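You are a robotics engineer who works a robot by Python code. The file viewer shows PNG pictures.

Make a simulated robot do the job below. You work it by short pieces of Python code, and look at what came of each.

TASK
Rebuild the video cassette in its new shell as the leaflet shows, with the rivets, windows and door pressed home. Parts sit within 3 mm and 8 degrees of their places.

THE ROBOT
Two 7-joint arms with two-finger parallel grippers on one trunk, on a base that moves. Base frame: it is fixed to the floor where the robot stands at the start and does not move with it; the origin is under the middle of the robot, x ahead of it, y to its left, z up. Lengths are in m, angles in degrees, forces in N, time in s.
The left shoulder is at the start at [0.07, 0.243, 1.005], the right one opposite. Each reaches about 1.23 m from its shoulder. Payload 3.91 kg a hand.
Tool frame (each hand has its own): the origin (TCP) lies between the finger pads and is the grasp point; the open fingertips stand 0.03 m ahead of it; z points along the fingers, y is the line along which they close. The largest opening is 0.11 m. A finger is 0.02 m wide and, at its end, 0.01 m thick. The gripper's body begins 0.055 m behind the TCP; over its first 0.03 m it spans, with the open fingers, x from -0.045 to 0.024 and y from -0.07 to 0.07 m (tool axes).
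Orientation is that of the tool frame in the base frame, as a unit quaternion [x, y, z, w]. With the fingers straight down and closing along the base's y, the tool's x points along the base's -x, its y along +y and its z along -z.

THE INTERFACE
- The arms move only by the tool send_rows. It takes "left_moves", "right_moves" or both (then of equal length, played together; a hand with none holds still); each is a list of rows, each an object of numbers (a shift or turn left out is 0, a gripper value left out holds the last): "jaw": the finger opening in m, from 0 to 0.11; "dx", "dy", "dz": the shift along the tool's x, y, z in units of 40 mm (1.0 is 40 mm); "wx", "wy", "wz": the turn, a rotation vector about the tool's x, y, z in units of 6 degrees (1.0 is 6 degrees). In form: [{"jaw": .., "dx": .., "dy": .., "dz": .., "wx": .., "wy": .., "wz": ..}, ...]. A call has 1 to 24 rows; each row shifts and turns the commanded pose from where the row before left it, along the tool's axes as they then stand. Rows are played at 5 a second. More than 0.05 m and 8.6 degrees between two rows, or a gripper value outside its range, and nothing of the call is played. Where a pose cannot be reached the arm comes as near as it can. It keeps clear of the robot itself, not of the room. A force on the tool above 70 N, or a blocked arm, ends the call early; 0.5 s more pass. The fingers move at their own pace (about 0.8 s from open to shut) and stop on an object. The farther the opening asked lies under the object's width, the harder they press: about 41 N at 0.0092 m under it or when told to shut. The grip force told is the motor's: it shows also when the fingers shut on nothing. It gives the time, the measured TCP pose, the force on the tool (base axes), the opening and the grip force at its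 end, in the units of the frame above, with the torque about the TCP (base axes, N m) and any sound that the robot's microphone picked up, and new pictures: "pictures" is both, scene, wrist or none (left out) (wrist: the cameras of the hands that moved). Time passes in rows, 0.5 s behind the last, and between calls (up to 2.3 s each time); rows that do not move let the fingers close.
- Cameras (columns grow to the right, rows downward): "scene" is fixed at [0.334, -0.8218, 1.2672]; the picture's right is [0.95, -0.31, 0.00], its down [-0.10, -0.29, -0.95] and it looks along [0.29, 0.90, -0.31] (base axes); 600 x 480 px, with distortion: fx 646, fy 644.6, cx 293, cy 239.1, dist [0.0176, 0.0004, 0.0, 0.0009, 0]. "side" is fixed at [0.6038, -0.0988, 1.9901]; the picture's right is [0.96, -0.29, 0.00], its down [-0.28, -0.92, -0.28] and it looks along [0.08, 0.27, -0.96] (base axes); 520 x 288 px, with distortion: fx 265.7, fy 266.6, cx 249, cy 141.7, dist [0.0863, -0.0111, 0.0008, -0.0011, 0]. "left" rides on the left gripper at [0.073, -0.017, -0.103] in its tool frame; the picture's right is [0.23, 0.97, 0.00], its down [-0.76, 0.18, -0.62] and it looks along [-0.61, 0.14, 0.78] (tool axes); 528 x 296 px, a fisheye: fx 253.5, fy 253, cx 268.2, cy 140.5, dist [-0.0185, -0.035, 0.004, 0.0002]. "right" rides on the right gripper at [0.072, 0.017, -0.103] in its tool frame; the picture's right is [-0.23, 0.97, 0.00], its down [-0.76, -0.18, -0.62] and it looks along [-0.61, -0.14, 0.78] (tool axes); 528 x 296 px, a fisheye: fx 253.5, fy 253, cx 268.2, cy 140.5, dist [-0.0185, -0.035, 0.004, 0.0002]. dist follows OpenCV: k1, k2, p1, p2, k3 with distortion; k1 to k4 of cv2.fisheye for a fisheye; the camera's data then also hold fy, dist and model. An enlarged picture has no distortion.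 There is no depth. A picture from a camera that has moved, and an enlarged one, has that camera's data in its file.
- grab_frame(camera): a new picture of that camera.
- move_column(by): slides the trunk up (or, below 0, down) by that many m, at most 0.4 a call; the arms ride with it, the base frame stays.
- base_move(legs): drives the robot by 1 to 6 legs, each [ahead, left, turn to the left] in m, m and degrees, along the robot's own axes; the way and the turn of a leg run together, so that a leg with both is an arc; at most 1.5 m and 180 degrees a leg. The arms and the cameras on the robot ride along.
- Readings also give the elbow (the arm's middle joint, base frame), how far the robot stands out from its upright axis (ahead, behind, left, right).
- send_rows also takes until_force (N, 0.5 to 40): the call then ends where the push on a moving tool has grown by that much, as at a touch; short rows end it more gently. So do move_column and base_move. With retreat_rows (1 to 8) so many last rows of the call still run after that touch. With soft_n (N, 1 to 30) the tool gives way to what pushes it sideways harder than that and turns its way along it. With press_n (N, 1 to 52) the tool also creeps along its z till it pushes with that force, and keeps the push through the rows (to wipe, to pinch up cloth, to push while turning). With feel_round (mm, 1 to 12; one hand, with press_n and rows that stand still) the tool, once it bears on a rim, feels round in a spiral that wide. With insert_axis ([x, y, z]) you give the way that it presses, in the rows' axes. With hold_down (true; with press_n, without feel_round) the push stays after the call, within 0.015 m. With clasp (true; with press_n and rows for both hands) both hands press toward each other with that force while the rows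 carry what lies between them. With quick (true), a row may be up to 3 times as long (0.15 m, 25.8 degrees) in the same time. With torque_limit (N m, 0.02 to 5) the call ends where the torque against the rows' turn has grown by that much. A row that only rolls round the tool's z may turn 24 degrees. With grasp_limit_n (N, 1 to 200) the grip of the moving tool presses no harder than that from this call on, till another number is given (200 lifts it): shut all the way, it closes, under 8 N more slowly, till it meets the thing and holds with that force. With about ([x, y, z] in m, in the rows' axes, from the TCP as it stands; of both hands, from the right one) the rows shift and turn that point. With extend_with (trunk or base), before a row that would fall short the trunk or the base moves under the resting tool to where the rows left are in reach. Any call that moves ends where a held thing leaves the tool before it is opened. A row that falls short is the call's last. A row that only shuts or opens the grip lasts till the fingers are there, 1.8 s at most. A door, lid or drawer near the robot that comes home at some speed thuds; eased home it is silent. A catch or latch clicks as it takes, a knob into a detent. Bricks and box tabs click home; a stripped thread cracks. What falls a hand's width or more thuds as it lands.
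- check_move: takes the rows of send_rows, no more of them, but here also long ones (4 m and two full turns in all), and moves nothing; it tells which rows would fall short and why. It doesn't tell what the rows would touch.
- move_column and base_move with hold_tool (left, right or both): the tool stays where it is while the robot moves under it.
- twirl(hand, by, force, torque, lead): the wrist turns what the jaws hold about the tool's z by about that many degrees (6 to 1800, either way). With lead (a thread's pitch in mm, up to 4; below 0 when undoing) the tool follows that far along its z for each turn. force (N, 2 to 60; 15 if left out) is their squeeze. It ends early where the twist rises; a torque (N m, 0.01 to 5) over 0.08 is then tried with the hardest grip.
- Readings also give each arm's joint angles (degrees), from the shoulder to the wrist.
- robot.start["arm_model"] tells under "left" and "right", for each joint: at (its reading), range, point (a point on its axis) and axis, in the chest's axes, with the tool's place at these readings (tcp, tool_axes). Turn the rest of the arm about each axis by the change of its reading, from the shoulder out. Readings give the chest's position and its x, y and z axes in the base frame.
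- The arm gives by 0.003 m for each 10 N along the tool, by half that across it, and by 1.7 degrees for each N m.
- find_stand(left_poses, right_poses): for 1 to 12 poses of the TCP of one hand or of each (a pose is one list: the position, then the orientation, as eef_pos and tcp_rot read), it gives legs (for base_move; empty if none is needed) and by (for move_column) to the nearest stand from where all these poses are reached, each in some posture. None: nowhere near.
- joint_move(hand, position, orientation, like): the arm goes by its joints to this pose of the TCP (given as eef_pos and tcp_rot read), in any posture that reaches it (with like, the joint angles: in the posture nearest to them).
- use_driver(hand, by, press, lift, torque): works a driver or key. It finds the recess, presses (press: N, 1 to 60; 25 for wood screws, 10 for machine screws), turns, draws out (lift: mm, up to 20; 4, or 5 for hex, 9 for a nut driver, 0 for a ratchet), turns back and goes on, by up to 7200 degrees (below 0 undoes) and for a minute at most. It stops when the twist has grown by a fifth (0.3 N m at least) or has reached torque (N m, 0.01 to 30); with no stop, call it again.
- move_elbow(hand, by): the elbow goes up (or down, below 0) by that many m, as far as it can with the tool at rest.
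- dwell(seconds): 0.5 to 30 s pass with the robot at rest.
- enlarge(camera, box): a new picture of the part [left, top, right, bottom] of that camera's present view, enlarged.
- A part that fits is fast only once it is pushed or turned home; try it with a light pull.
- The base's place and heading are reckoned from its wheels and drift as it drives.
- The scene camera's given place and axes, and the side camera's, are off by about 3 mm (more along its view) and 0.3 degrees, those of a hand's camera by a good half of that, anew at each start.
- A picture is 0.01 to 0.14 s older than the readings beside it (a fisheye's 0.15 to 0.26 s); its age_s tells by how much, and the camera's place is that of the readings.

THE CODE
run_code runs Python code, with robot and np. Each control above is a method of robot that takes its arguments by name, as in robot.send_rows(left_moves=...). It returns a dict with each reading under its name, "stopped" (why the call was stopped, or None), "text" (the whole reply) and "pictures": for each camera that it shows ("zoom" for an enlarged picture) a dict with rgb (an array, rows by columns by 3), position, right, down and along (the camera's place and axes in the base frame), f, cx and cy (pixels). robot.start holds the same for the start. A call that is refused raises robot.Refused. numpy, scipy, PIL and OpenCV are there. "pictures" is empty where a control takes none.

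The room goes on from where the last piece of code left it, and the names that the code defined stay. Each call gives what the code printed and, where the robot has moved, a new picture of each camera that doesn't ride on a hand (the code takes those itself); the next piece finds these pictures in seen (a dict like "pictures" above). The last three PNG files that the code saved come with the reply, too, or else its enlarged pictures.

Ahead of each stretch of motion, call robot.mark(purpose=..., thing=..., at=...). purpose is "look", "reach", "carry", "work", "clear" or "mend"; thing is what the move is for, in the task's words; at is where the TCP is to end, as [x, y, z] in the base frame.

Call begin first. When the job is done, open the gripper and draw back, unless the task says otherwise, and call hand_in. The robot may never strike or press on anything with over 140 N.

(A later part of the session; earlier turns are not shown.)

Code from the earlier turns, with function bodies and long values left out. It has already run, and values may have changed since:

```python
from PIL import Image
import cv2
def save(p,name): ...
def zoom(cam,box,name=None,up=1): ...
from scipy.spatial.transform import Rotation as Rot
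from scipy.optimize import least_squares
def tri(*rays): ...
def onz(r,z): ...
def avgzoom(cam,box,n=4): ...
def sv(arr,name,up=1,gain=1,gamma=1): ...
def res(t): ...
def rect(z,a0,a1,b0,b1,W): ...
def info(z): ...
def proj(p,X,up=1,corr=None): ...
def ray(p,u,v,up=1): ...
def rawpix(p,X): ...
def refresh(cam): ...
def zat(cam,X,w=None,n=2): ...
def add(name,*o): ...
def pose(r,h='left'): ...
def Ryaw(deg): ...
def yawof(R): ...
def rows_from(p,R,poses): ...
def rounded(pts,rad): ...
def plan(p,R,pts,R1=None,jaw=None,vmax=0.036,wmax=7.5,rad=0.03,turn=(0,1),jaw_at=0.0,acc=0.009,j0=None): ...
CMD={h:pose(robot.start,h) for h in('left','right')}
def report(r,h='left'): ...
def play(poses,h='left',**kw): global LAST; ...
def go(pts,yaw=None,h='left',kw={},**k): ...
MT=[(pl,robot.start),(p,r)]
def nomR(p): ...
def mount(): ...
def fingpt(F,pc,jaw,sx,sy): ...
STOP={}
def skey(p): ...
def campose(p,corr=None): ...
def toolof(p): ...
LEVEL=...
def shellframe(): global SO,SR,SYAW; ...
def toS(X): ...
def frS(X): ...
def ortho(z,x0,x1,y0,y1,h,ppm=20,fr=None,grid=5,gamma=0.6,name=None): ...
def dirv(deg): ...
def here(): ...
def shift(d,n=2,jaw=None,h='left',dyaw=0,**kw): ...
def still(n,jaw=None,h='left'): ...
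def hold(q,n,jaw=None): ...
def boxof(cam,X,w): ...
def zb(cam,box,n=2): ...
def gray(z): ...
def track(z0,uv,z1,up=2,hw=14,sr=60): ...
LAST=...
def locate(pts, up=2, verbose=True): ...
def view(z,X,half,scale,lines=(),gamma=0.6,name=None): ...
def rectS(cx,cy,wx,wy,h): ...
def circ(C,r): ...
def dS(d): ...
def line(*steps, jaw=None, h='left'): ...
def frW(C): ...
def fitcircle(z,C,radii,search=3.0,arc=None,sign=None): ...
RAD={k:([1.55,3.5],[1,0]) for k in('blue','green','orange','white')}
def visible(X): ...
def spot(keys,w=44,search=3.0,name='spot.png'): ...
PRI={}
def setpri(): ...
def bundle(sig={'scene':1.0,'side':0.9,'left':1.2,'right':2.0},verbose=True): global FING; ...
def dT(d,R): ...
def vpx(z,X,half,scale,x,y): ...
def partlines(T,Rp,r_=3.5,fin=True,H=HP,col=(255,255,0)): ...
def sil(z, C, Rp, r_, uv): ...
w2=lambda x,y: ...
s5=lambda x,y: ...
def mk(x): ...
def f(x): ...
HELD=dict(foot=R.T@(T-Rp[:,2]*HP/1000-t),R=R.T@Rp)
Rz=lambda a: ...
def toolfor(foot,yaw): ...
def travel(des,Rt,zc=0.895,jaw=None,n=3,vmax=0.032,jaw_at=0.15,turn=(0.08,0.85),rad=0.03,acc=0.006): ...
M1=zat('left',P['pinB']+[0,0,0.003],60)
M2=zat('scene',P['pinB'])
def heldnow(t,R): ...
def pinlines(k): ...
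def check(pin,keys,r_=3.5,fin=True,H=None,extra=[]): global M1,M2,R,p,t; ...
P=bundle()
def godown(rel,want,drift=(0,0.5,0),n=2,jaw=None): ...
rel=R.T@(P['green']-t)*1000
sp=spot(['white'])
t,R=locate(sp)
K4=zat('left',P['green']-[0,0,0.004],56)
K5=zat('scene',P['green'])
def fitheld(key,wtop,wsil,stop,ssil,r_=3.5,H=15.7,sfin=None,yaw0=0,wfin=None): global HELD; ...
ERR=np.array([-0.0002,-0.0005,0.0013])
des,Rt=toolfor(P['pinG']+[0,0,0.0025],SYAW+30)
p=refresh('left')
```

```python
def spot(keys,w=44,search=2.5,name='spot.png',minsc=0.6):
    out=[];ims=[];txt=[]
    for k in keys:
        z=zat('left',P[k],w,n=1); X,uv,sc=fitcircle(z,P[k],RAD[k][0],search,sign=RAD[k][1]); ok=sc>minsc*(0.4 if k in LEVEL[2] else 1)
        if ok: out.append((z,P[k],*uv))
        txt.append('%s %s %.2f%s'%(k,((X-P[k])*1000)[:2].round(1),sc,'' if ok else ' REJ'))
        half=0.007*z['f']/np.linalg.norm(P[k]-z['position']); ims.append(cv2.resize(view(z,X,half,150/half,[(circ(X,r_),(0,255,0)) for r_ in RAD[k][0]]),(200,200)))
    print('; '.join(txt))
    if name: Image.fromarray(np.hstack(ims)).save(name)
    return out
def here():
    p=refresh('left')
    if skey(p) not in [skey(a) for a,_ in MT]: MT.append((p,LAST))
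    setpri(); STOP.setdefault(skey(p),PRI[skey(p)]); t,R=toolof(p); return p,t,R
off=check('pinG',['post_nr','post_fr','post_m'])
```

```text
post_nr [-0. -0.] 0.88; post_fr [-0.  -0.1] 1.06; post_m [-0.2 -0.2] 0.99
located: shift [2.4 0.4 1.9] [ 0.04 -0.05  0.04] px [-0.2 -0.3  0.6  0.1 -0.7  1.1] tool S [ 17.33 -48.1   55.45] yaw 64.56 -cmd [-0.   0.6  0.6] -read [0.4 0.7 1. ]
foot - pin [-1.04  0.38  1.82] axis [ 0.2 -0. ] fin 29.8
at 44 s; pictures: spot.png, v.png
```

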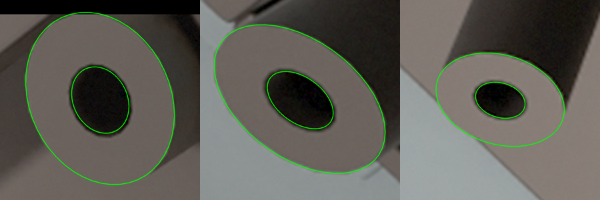

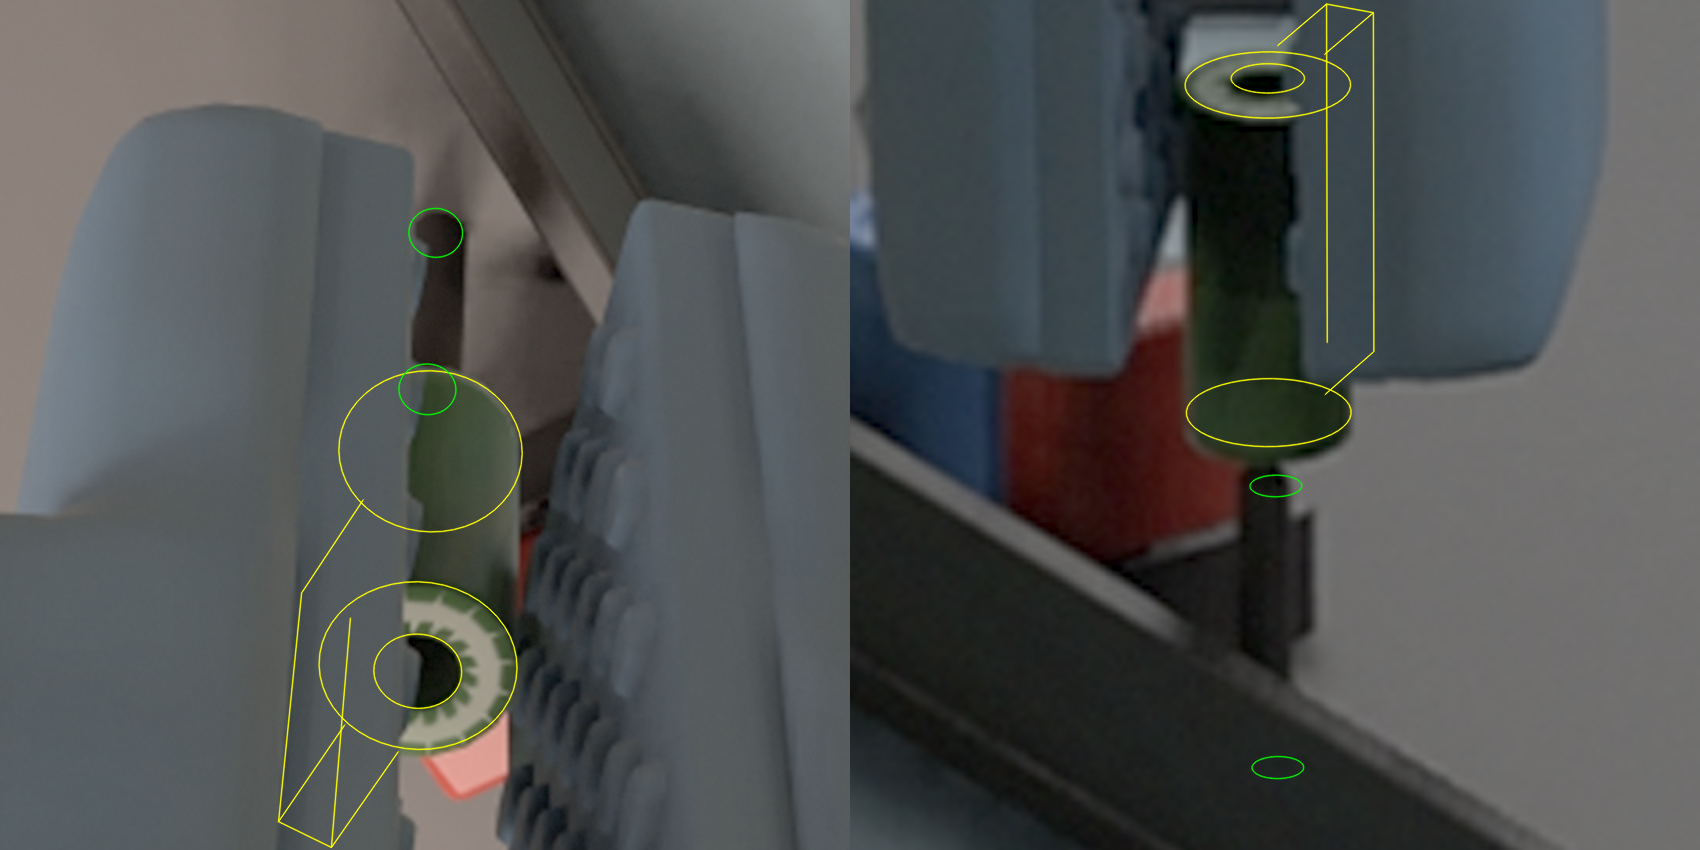

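```python
r=play(line(([0.85,-0.35,0],1),([0,0,-0.3],1),([0,0,-2.1],3),([0,0,-3],2)),until_force=3)
off=check('pinG',['post_nr','post_fr','post_m'])
```

```text
t 45.9 stop None | tcp [0.6228 0.1057 0.8605] tip z 0.8305 yaw 64.6 tilt [ 1.01 -0.31] | -cmd [-1.8  0.2  0.4] | F [0.7, 1.2, 0.9] jaw 0.0062 14.2
    left joints allow a turn about the tool's z of: [310.0, -30.0]
post_nr [-1.9 -0.6] 0.93; post_fr [-3.1 -1. ] 1.07; post_m [-2.7 -2.3] 1.02
located: shift [1.3 1.3 1.6] [ 0.05 -0.06  0.06] px [-0.3 -0.4  0.5 -0.  -0.5  1.3] tool S [ 18.61 -49.24  51.54] yaw 64.56 -cmd [-0.6 -0.   2.1] -read [ 1.2 -0.2  1.8]
foot - pin [ 0.19 -0.61 -2.06] axis [ 0.  -0.1] fin 29.8
at 46 s; pictures: scene, side, spot.png, v.png
```

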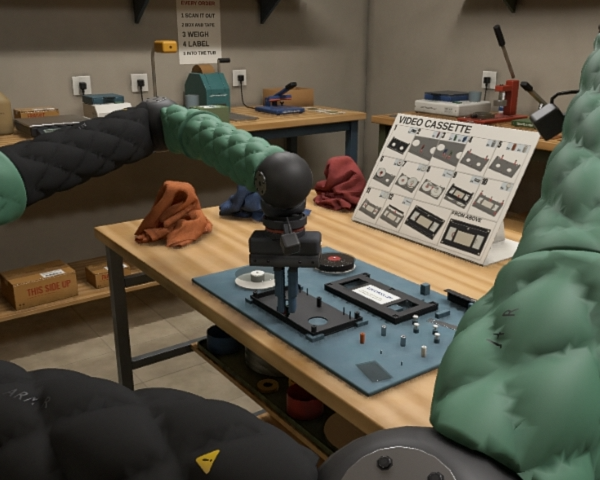

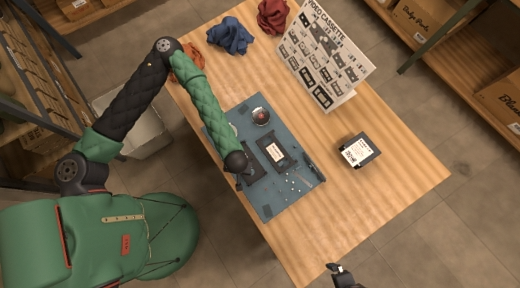

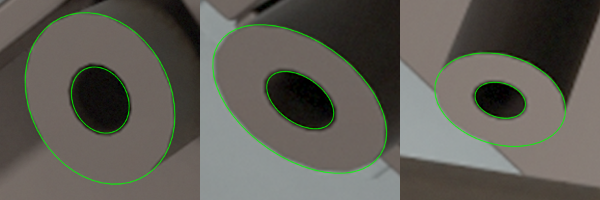

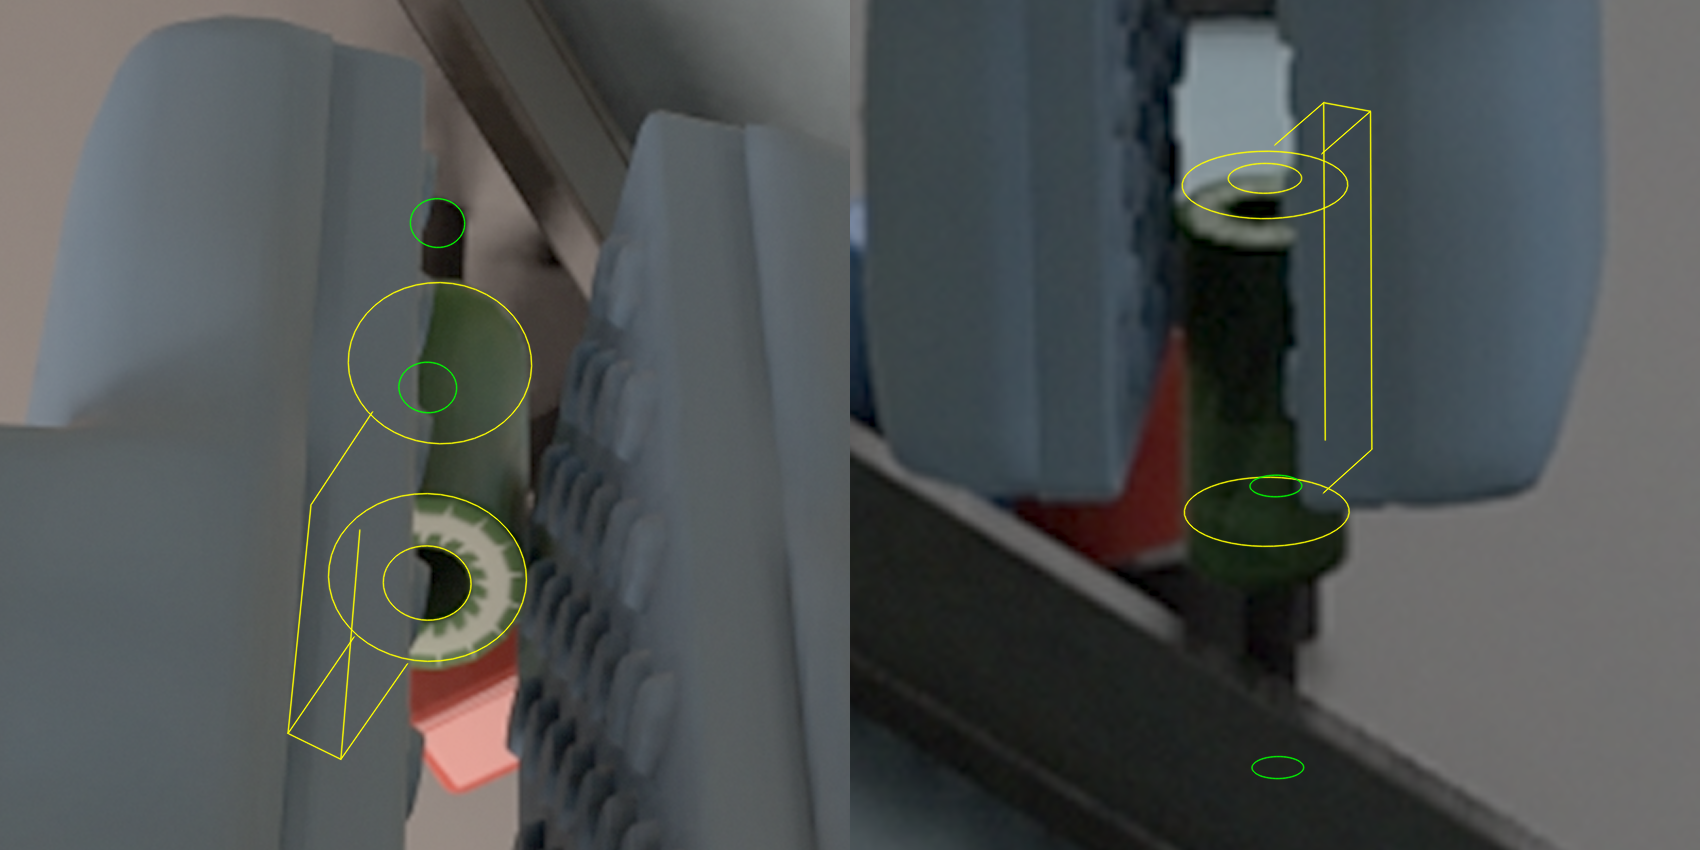

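```python
r=play(line(([0,0.4,-2],1),([0,0,-7.5],5),([0,0,0],1)),until_force=3.5)
off=check('pinG',['post_nr','post_fr','post_m'])
```

```text
t 47.5 stop None | tcp [0.6249 0.1053 0.8511] tip z 0.8211 yaw 64.6 tilt [ 0.91 -0.37] | -cmd [-0.1 -0.3  0.5] | F [0.1, -0.6, 0.2] jaw 0.0062 13.9
    left joints allow a turn about the tool's z of: [310.0, -30.0]
post_nr [-0.8 -0.4] 0.96; post_fr [-1.7 -0.6] 1.10; post_m [-2.5 -1.3] 0.18 REJ
located: shift [1.5 0.3 0.7] [-0.11 -0.07 -0.03] px [ 0.3 -0.  -0.5  0.4] tool S [ 18.8  -48.72  41.5 ] yaw 64.57 -cmd [-0.5 -0.2  1.6] -read [-0.3  0.1  1.1]
foot - pin [  0.39  -0.16 -12.11] axis [ 0.1 -0.1] fin 29.9
at 48 s; pictures: scene, side, spot.png, v.png
```

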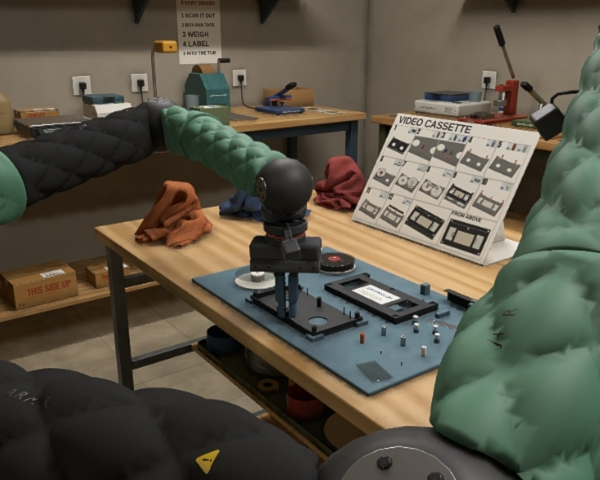

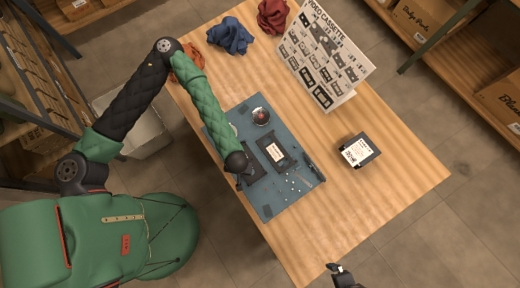

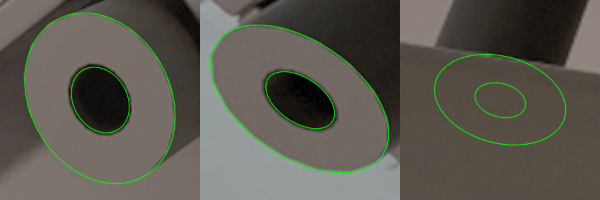

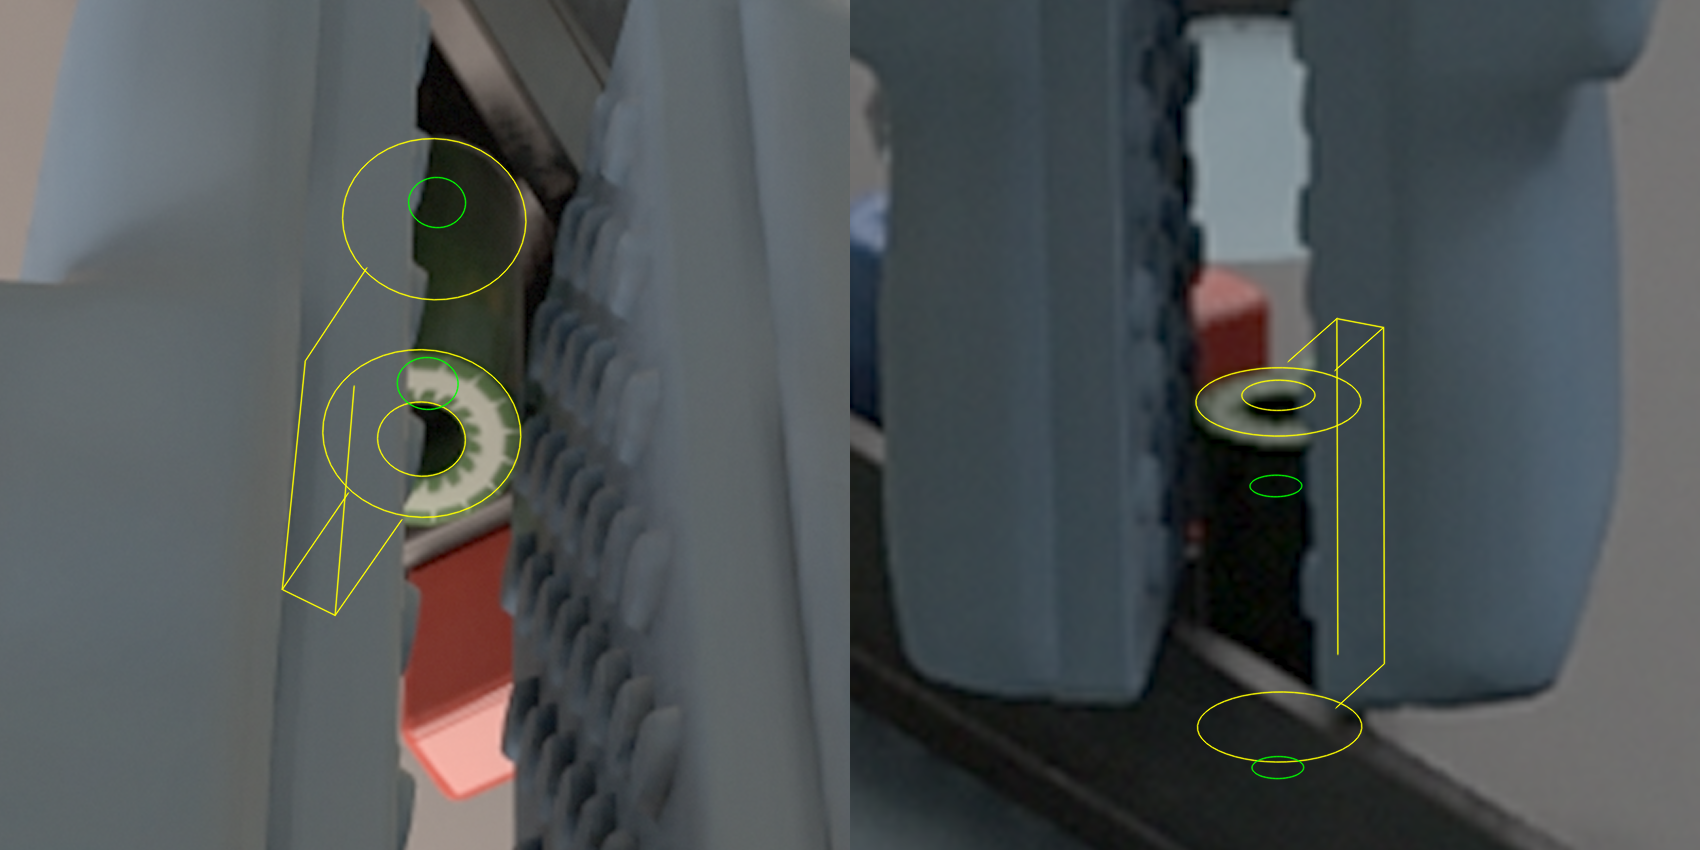

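```python
def release(thing,jaw,down=0.6,up=11):
    robot.mark(purpose='clear',thing=thing,at=list(CMD['left'][0]+[0,0,0.02]))
    return play(line(*([([0,0,-down],1)] if down else []),([0,0,0],2,jaw),([0,0,4],1),([0,0,up-4],1)))
def reach(key,thing,yaw,xoff,jaw=0.016,depth=5.8):
    global ERR
    ERR=np.array([-0.0005,-0.0003,0.0001])
    des=P[key]+xoff/1000*dirv(yaw)+[0,0,0.0298+0.005]
    robot.mark(purpose='reach',thing=thing,at=list(des-[0,0,0.005+depth/1000]))
    return travel(des,yaw,zc=0.89,jaw=jaw,turn=(0.05,0.9))
def look(key,keys):
    global p,t,R,rel,sp
    p,t,R=here(); sp=spot([key]+keys); t,R=locate(sp); rel=R.T@(P[key]-t)*1000; print('in tool',rel.round(2))
r=release('green pawl',0.0108,0.7)
YR=SYAW-80
r=reach('steel1','steel roller',YR,2.5)
p=refresh('left'); sv(p['rgb'],'w.png',2)
look('steel1',['orange','steel2','white','post_fr','riv2'])
K3=zat('scene',frS([0,-42,12])); refresh('side'); J1=zat('side',frS([0,-42,15]),n=3)
Image.fromarray(np.vstack([ortho(z,-22,22,-52,-28,15.7,ppm=20,gamma=0.6) for z in(J1,K3)])).save('v.png')
```

```text
t 49.1 stop None | tcp [0.6231 0.1044 0.8628] tip z 0.8328 yaw 64.6 tilt [ 0.91 -0.37] | -cmd [-1.9 -1.2  1.9] | F [0.2, -0.4, -0.1] jaw 0.0116 0.1
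    left joints allow a turn about the tool's z of: [310.0, -30.0]
t 54.0 stop None | tcp [0.7565 0.0128 0.86  ] tip z 0.8300 yaw -62.4 tilt [-0.2   0.12] | -cmd [-1.7 -0.1  1.5] | F [0.1, -0.1, 0.5] jaw 0.0162 0.0
    left joints allow a turn about the tool's z of: [180.0, -160.0]
steel1 [ 0.2 -0.5] 0.63; orange [ 0.2 -0.6] 0.86; steel2 [2.5 2.1] 0.19 REJ; white [-2.8  2.7] 0.17 REJ; post_fr [ 0.2 -1. ] 0.87; riv2 [ 0.2 -0.6] 0.15 REJ
located: shift [-1.8  1.4  1.8] [-0.03  0.02  0.09] px [-2.8  0.6  1.7  1.2  0.8 -1.5] tool S [146.27  50.38  49.39] yaw -62.49 -cmd [-1.   0.6  1.6] -read [0.7 0.7 0.1]
in tool [ 1.34  0.07 36.35]
at 54 s; pictures: scene, side, w.png, spot.png, v.png
```

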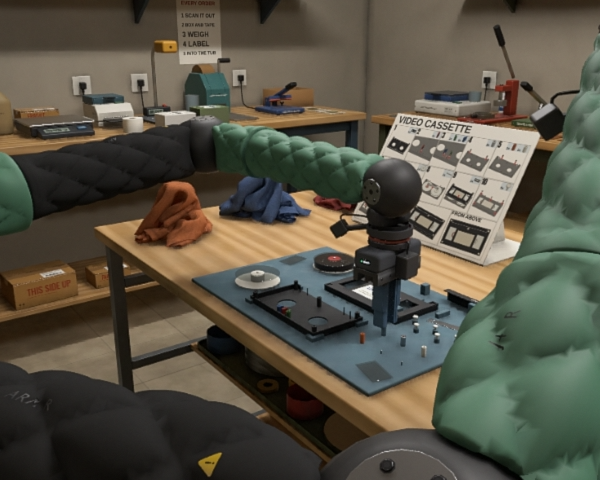

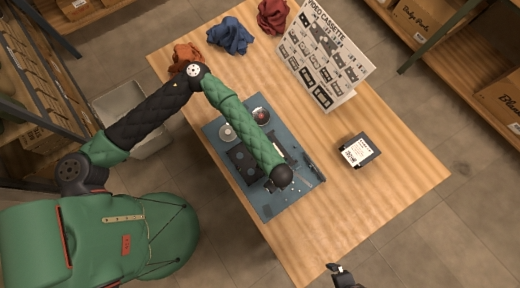

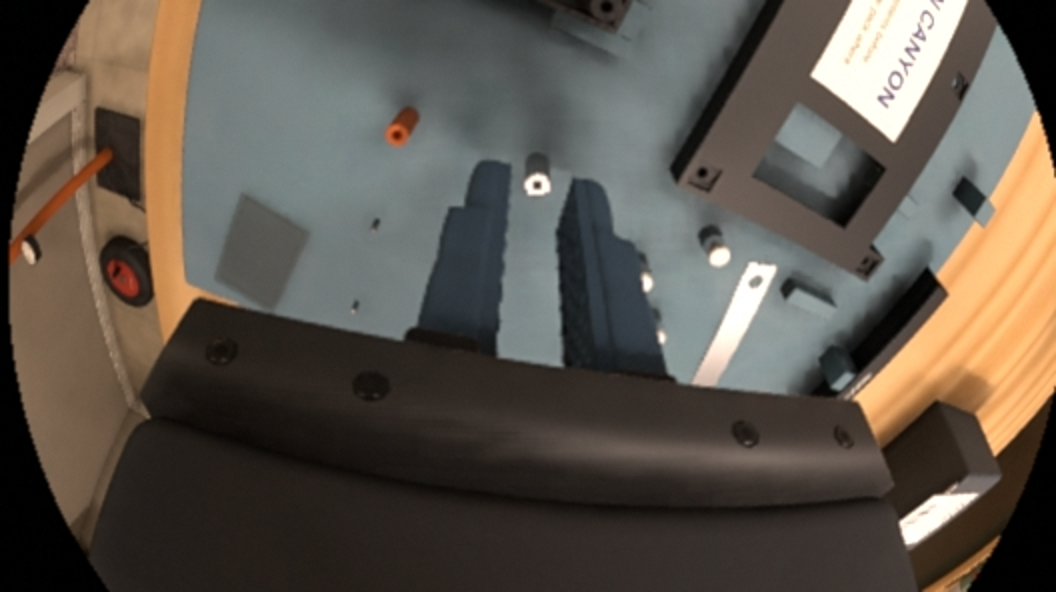

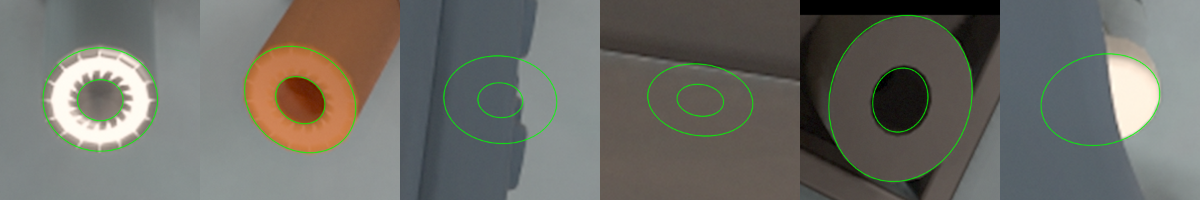

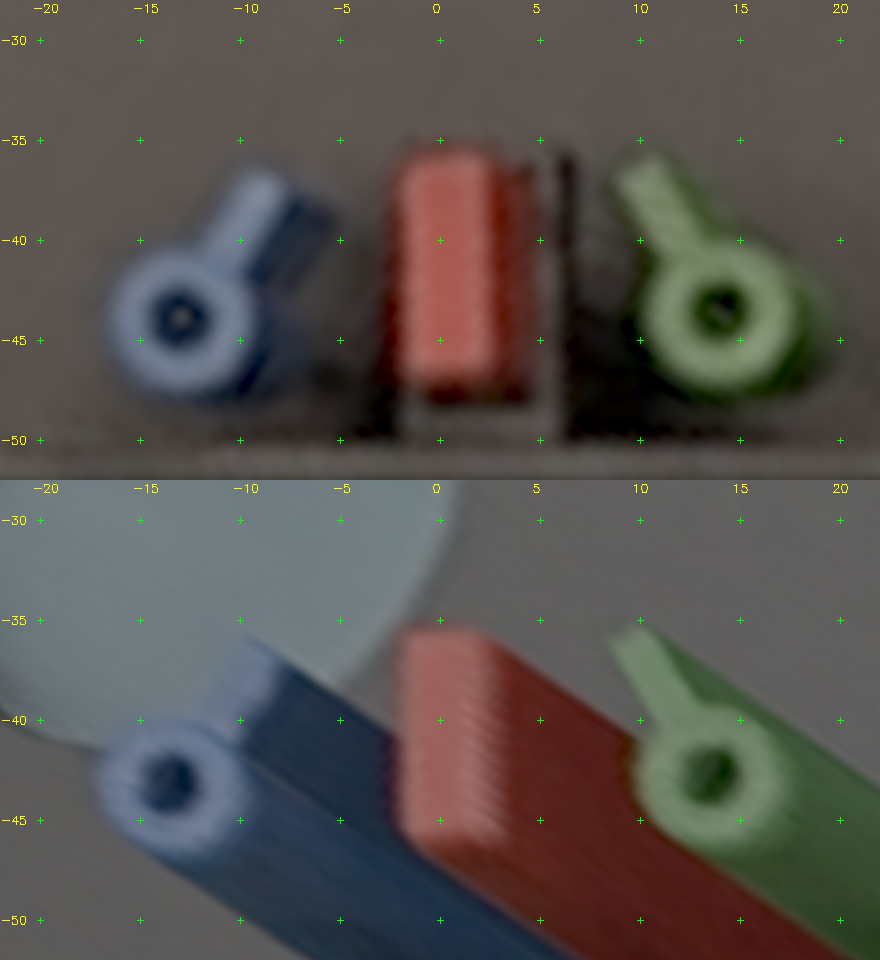

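```python
r=godown(rel,(2.5,0,23.8),drift=(0,0.2,0))
look('steel1',['orange','riv1'])
```

```text
t 55.3 stop None | tcp [0.7574 0.0113 0.8464] tip z 0.8164 yaw -62.4 tilt [-0.2   0.12] | -cmd [-1.4 -0.4  0.5] | F [-0.1, -0.6, 0.0] jaw 0.0162 0.0
    left joints allow a turn about the tool's z of: [180.0, -160.0]
steel1 [-0.2  0.7] 0.65; orange [-0.   0.6] 0.83; riv1 [-0.4  0.7] 0.29
located: shift [-0.6 -1.3  1. ] [-0.08 -0.01 -0.07] px [ 0.1  0.6  0.1 -0.7 -0.2  0.3] tool S [148.55  50.3   35.65] yaw -62.5 -cmd [-1.  -0.4  0.4] -read [ 0.5 -0.  -0. ]
in tool [ 3.62  0.51 22.62]
at 55 s; pictures: scene, side, spot.png
```

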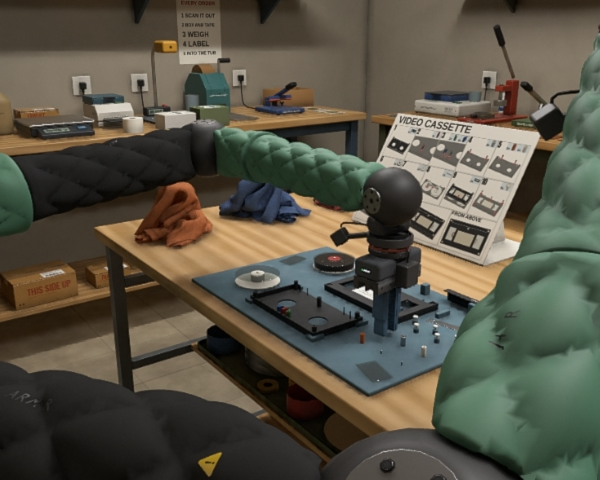

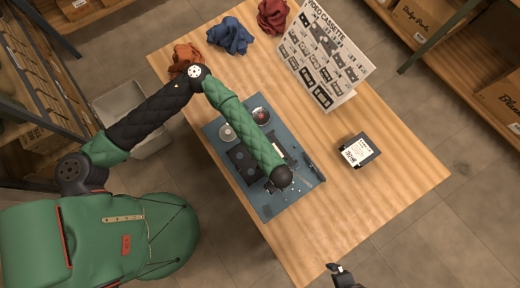

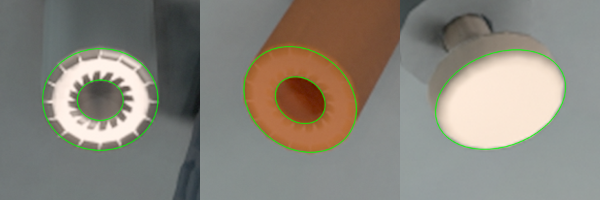

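```python
def grip(key,keys,j1,j2,k=0.7):
    global p,t,R,K4,K5
    d=dT([0,rel[1]*k,0],R); d[2]=0
    r=play(line((d,1,j1),([0,0,0],3,j2)))
    p,t,R=here(); sp=spot(keys,name=None); t,R=locate(sp)
    K4=zat('left',P[key]-[0,0,0.004],56); sv(K4['rgb'],'k4.png',2,gamma=0.6)
    K5=zat('scene',P[key]); view(K5,P[key],90,5,name='k5.png')
grip('steel1',['orange','riv1'],0.0115,0.0043)
```

```text
t 56.7 stop None | tcp [0.7576 0.0112 0.8465] tip z 0.8165 yaw -62.4 tilt [ 0.26 -0.02] | -cmd [-1.5 -0.6  0.6] | F [0.0, 0.5, 0.1] jaw 0.0066 8.2
    left joints allow a turn about the tool's z of: [180.0, -160.0]
orange [ 0.3 -0.4] 0.84; riv1 [ 0.1 -0.3] 0.30
located: shift [-1.3  0.8  0.8] [-0.1   0.02 -0.04] px [ 0.1 -0.4 -0.1  0.4] tool S [148.76  50.44  35.44] yaw -62.47 -cmd [-1.1 -0.7  0.2] -read [ 0.5 -0.1 -0.3]
at 57 s; pictures: scene, side, k4.png, k5.png
```

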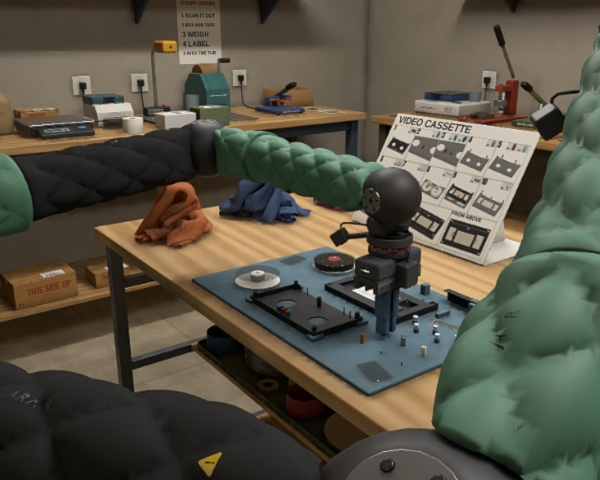

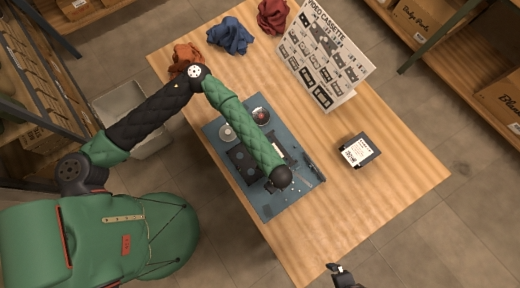

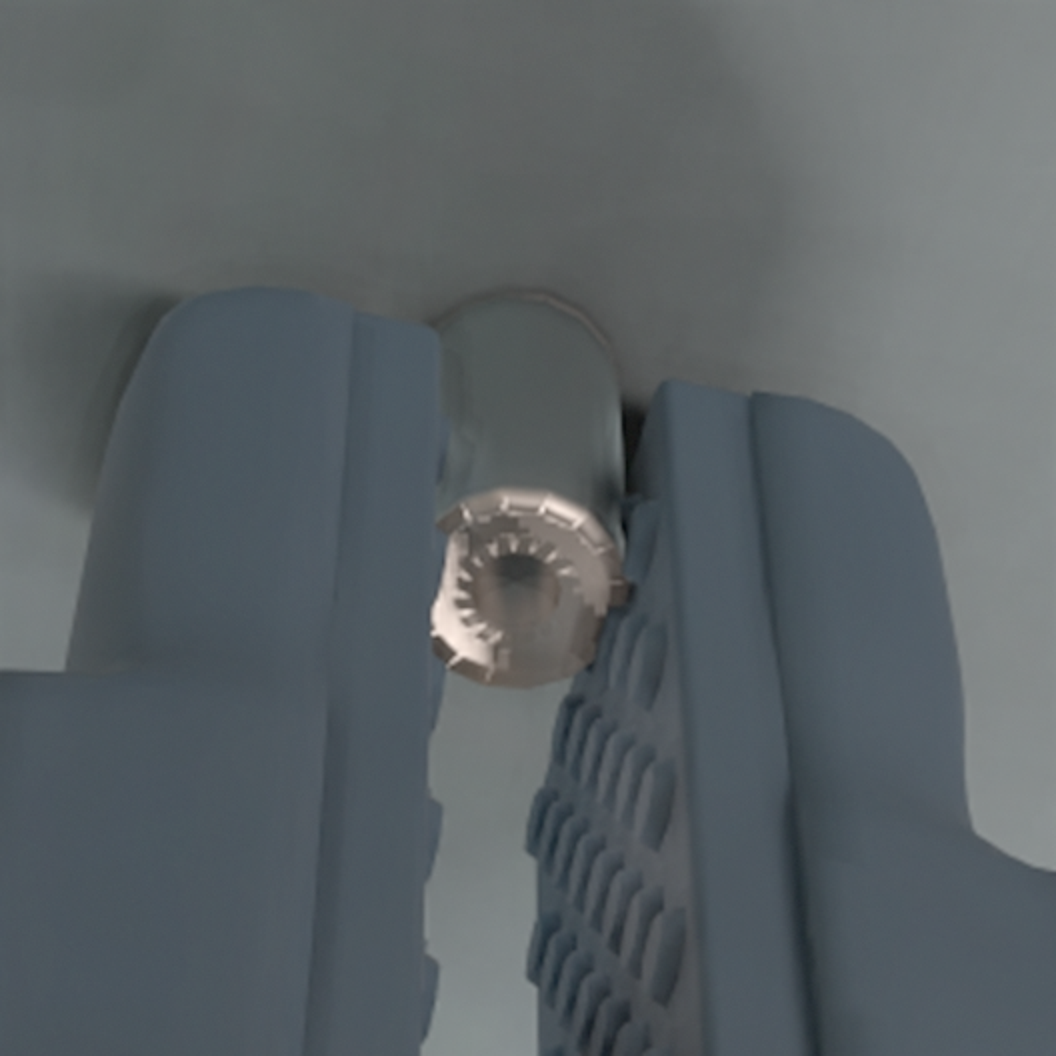

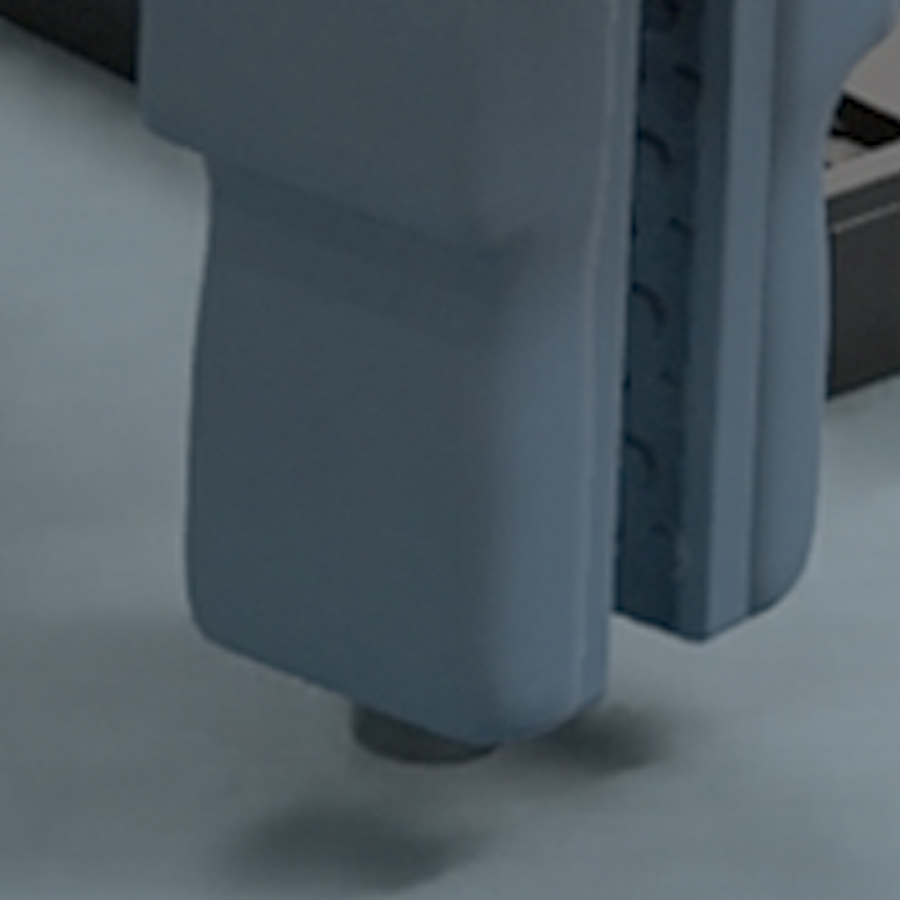

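```python
fitheld('steel1',(520,587),[(527,288),(470,302),(585,314),(612,348)],None,[(352,730),(375,754),(425,766),(480,758)],r_=3.95,yaw0=yawof(R))
import shutil; shutil.copy('v.png','v0.png')
def carry(pin,thing,yaw,err=(-0.0005,-0.0003,0.0015),gap=0.0025):
    global ERR
    ERR=np.array(err); des,Rt=toolfor(P[pin]+[0,0,gap],yaw)
    robot.mark(purpose='carry',thing=thing,at=list(des-[0,0,0.016]))
    return travel(des,Rt,zc=0.90)
r=carry('pinL1','steel roller',YR)
p=refresh('left'); sv(p['rgb'],'w.png',2)
off=check('pinL1',['post_fl','post_nl','post_m'],3.95,False)
```

```text
[ -0.3493   0.1145  -0.2531   0.3396   0.2174 -62.4359] [-0.  -0.1  1.1 -0.7 -0.4 -0.1 -0.2  0.4  0.3 -0.4  0.1  0.1  0.  -0.4]
top in tool [ 4.2172  0.0018 22.6375] foot [ 4.3391 -0.0916 38.3368] fin rel 0.0335321991090467
t 60.2 stop None | tcp [0.6853 0.214  0.8647] tip z 0.8347 yaw -62.5 tilt [ 0.26 -0.02] | -cmd [-2.4 -1.2  0.7] | F [0.7, 0.5, 0.6] jaw 0.0066 8.3
    left joints allow a turn about the tool's z of: [170.0, -170.0]
post_fl [ 0.4 -0.9] 0.81; post_nl [ 1.1 -0.9] 0.84; post_m [ 0.1 -0.1] 0.93
located: shift [-3.   1.5  1.1] [-0.03  0.04 -0.01] px [-0.8  0.2  0.1 -1.4  1.   1.4] tool S [-67.44  42.77  55.02] yaw -62.59 -cmd [-1.6 -0.   1.8] -read [0.7 1.1 1. ]
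foot - pin [-0.75 -1.08  2.81] axis [ 0.2 -0.2] fin -80.0
at 60 s; pictures: scene, side, w.png, spot.png, v.png
```

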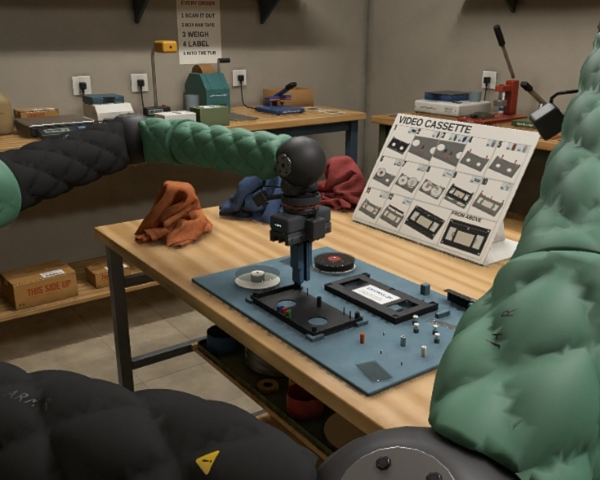

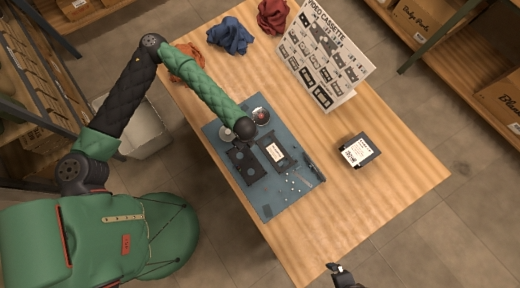

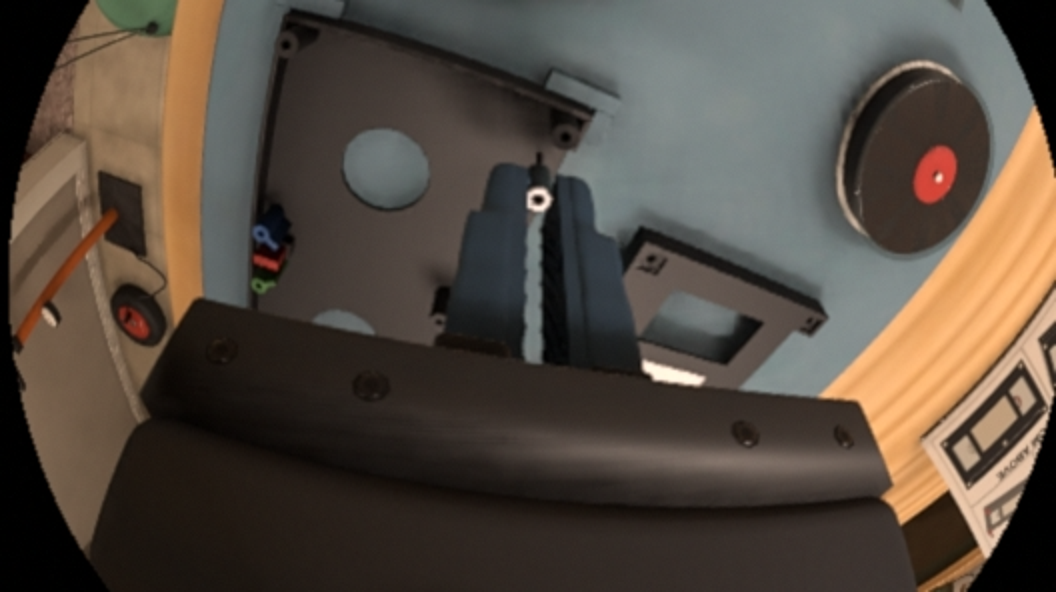

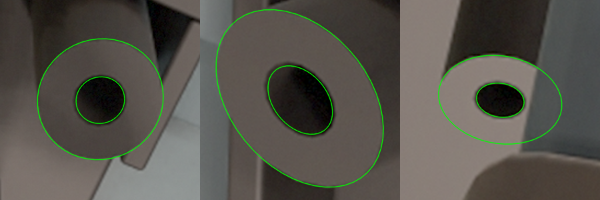

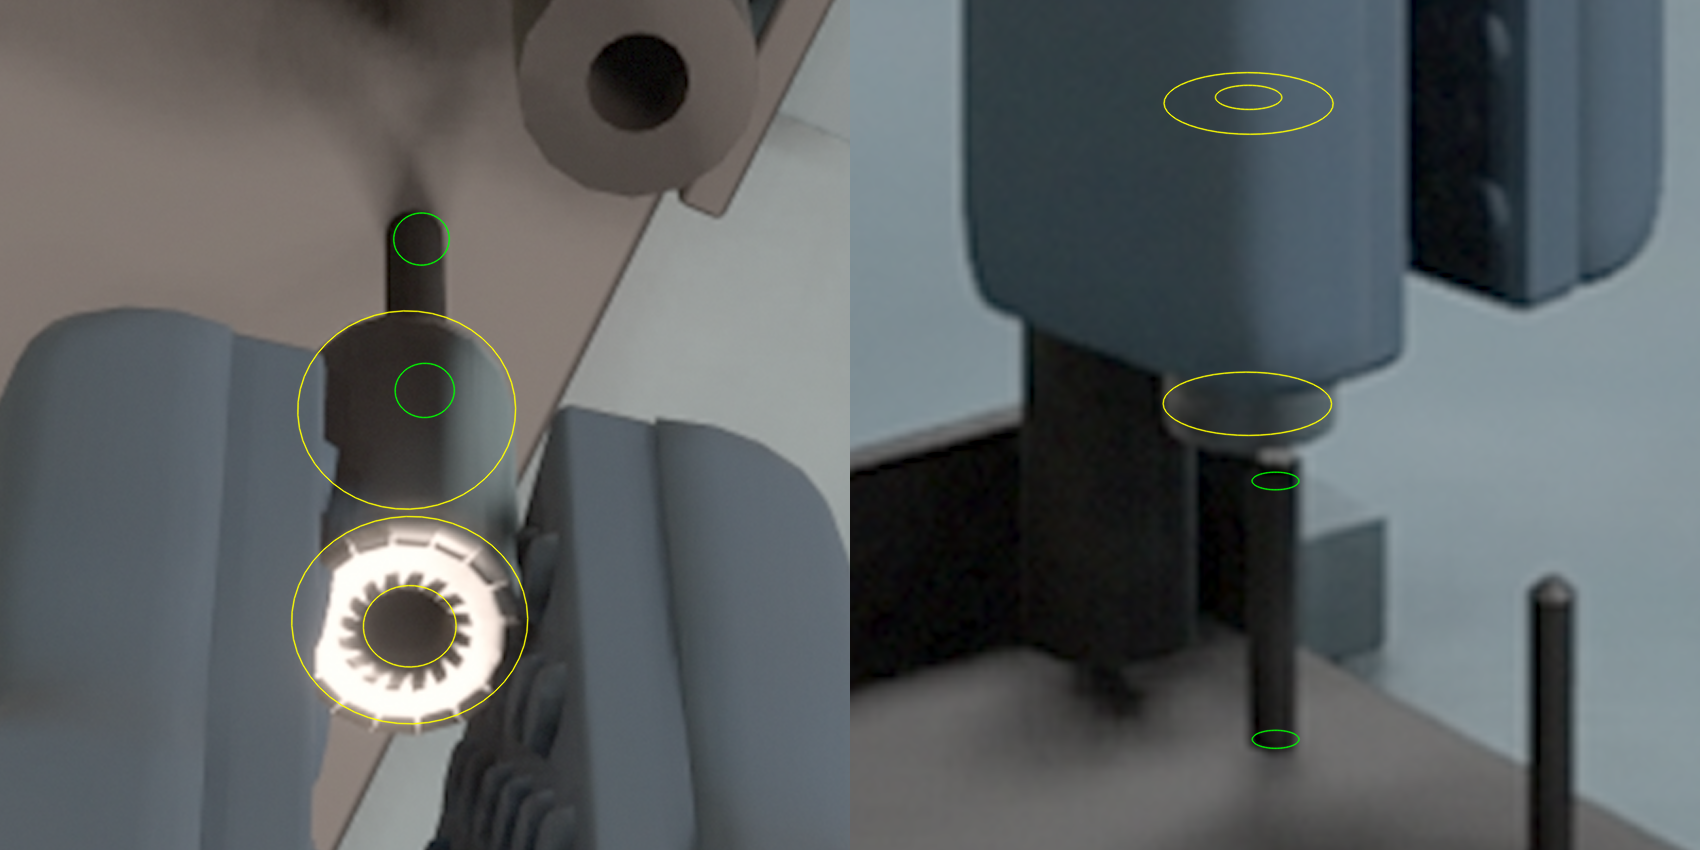

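```python
def solve_off(pin,a,b):
    N=[]
    for z in (M1,M2):
        o,Rc=campose(z); d=(P[pin]-o)[:2]; n=np.array([-d[1],d[0]])/np.linalg.norm(d); N.append(n*np.sign(n@Rc[:2,0]))
    w=np.linalg.solve(np.array(N),[a,b]); s=SR.T@np.r_[w,0]; print('offset world',w.round(2),'shell',s.round(2)); return s
o=solve_off('pinL1',-0.5,-1.17)
r=play(line((-o*0.85+[0,0,-0.6],1),([0,0,-0.6],1),([0,0,0],2)))
off=check('pinL1',['post_fl','post_nl','post_m'],3.95,False)
```

```text
offset world [-1.08  0.45] shell [-0.76 -0.9   0.  ]
t 61.1 stop None | tcp [0.6864 0.213  0.8646] tip z 0.8346 yaw -62.5 tilt [ 0.26 -0.02] | -cmd [-2.2 -1.8  1.8] | F [0.3, -0.1, -0.1] jaw 0.0066 8.8
    left joints allow a turn about the tool's z of: [170.0, -170.0]
post_fl [ 0.1 -1.5] 0.79; post_nl [ 0.4 -1.7] 0.84; post_m [-0.1 -1.1] 0.93
located: shift [-1.7  1.7  1.1] [-0.06  0.02 -0.05] px [-0.8  0.2  0.5 -1.4  0.9  1.3] tool S [-66.69  43.61  53.99] yaw -62.58 -cmd [-1.5 -0.1  2. ] -read [0.7 1.6 0.1]
foot - pin [-0.04 -0.21  1.78] axis [ 0.2 -0.3] fin -80.0
at 61 s; pictures: scene, side, spot.png, v.png
```

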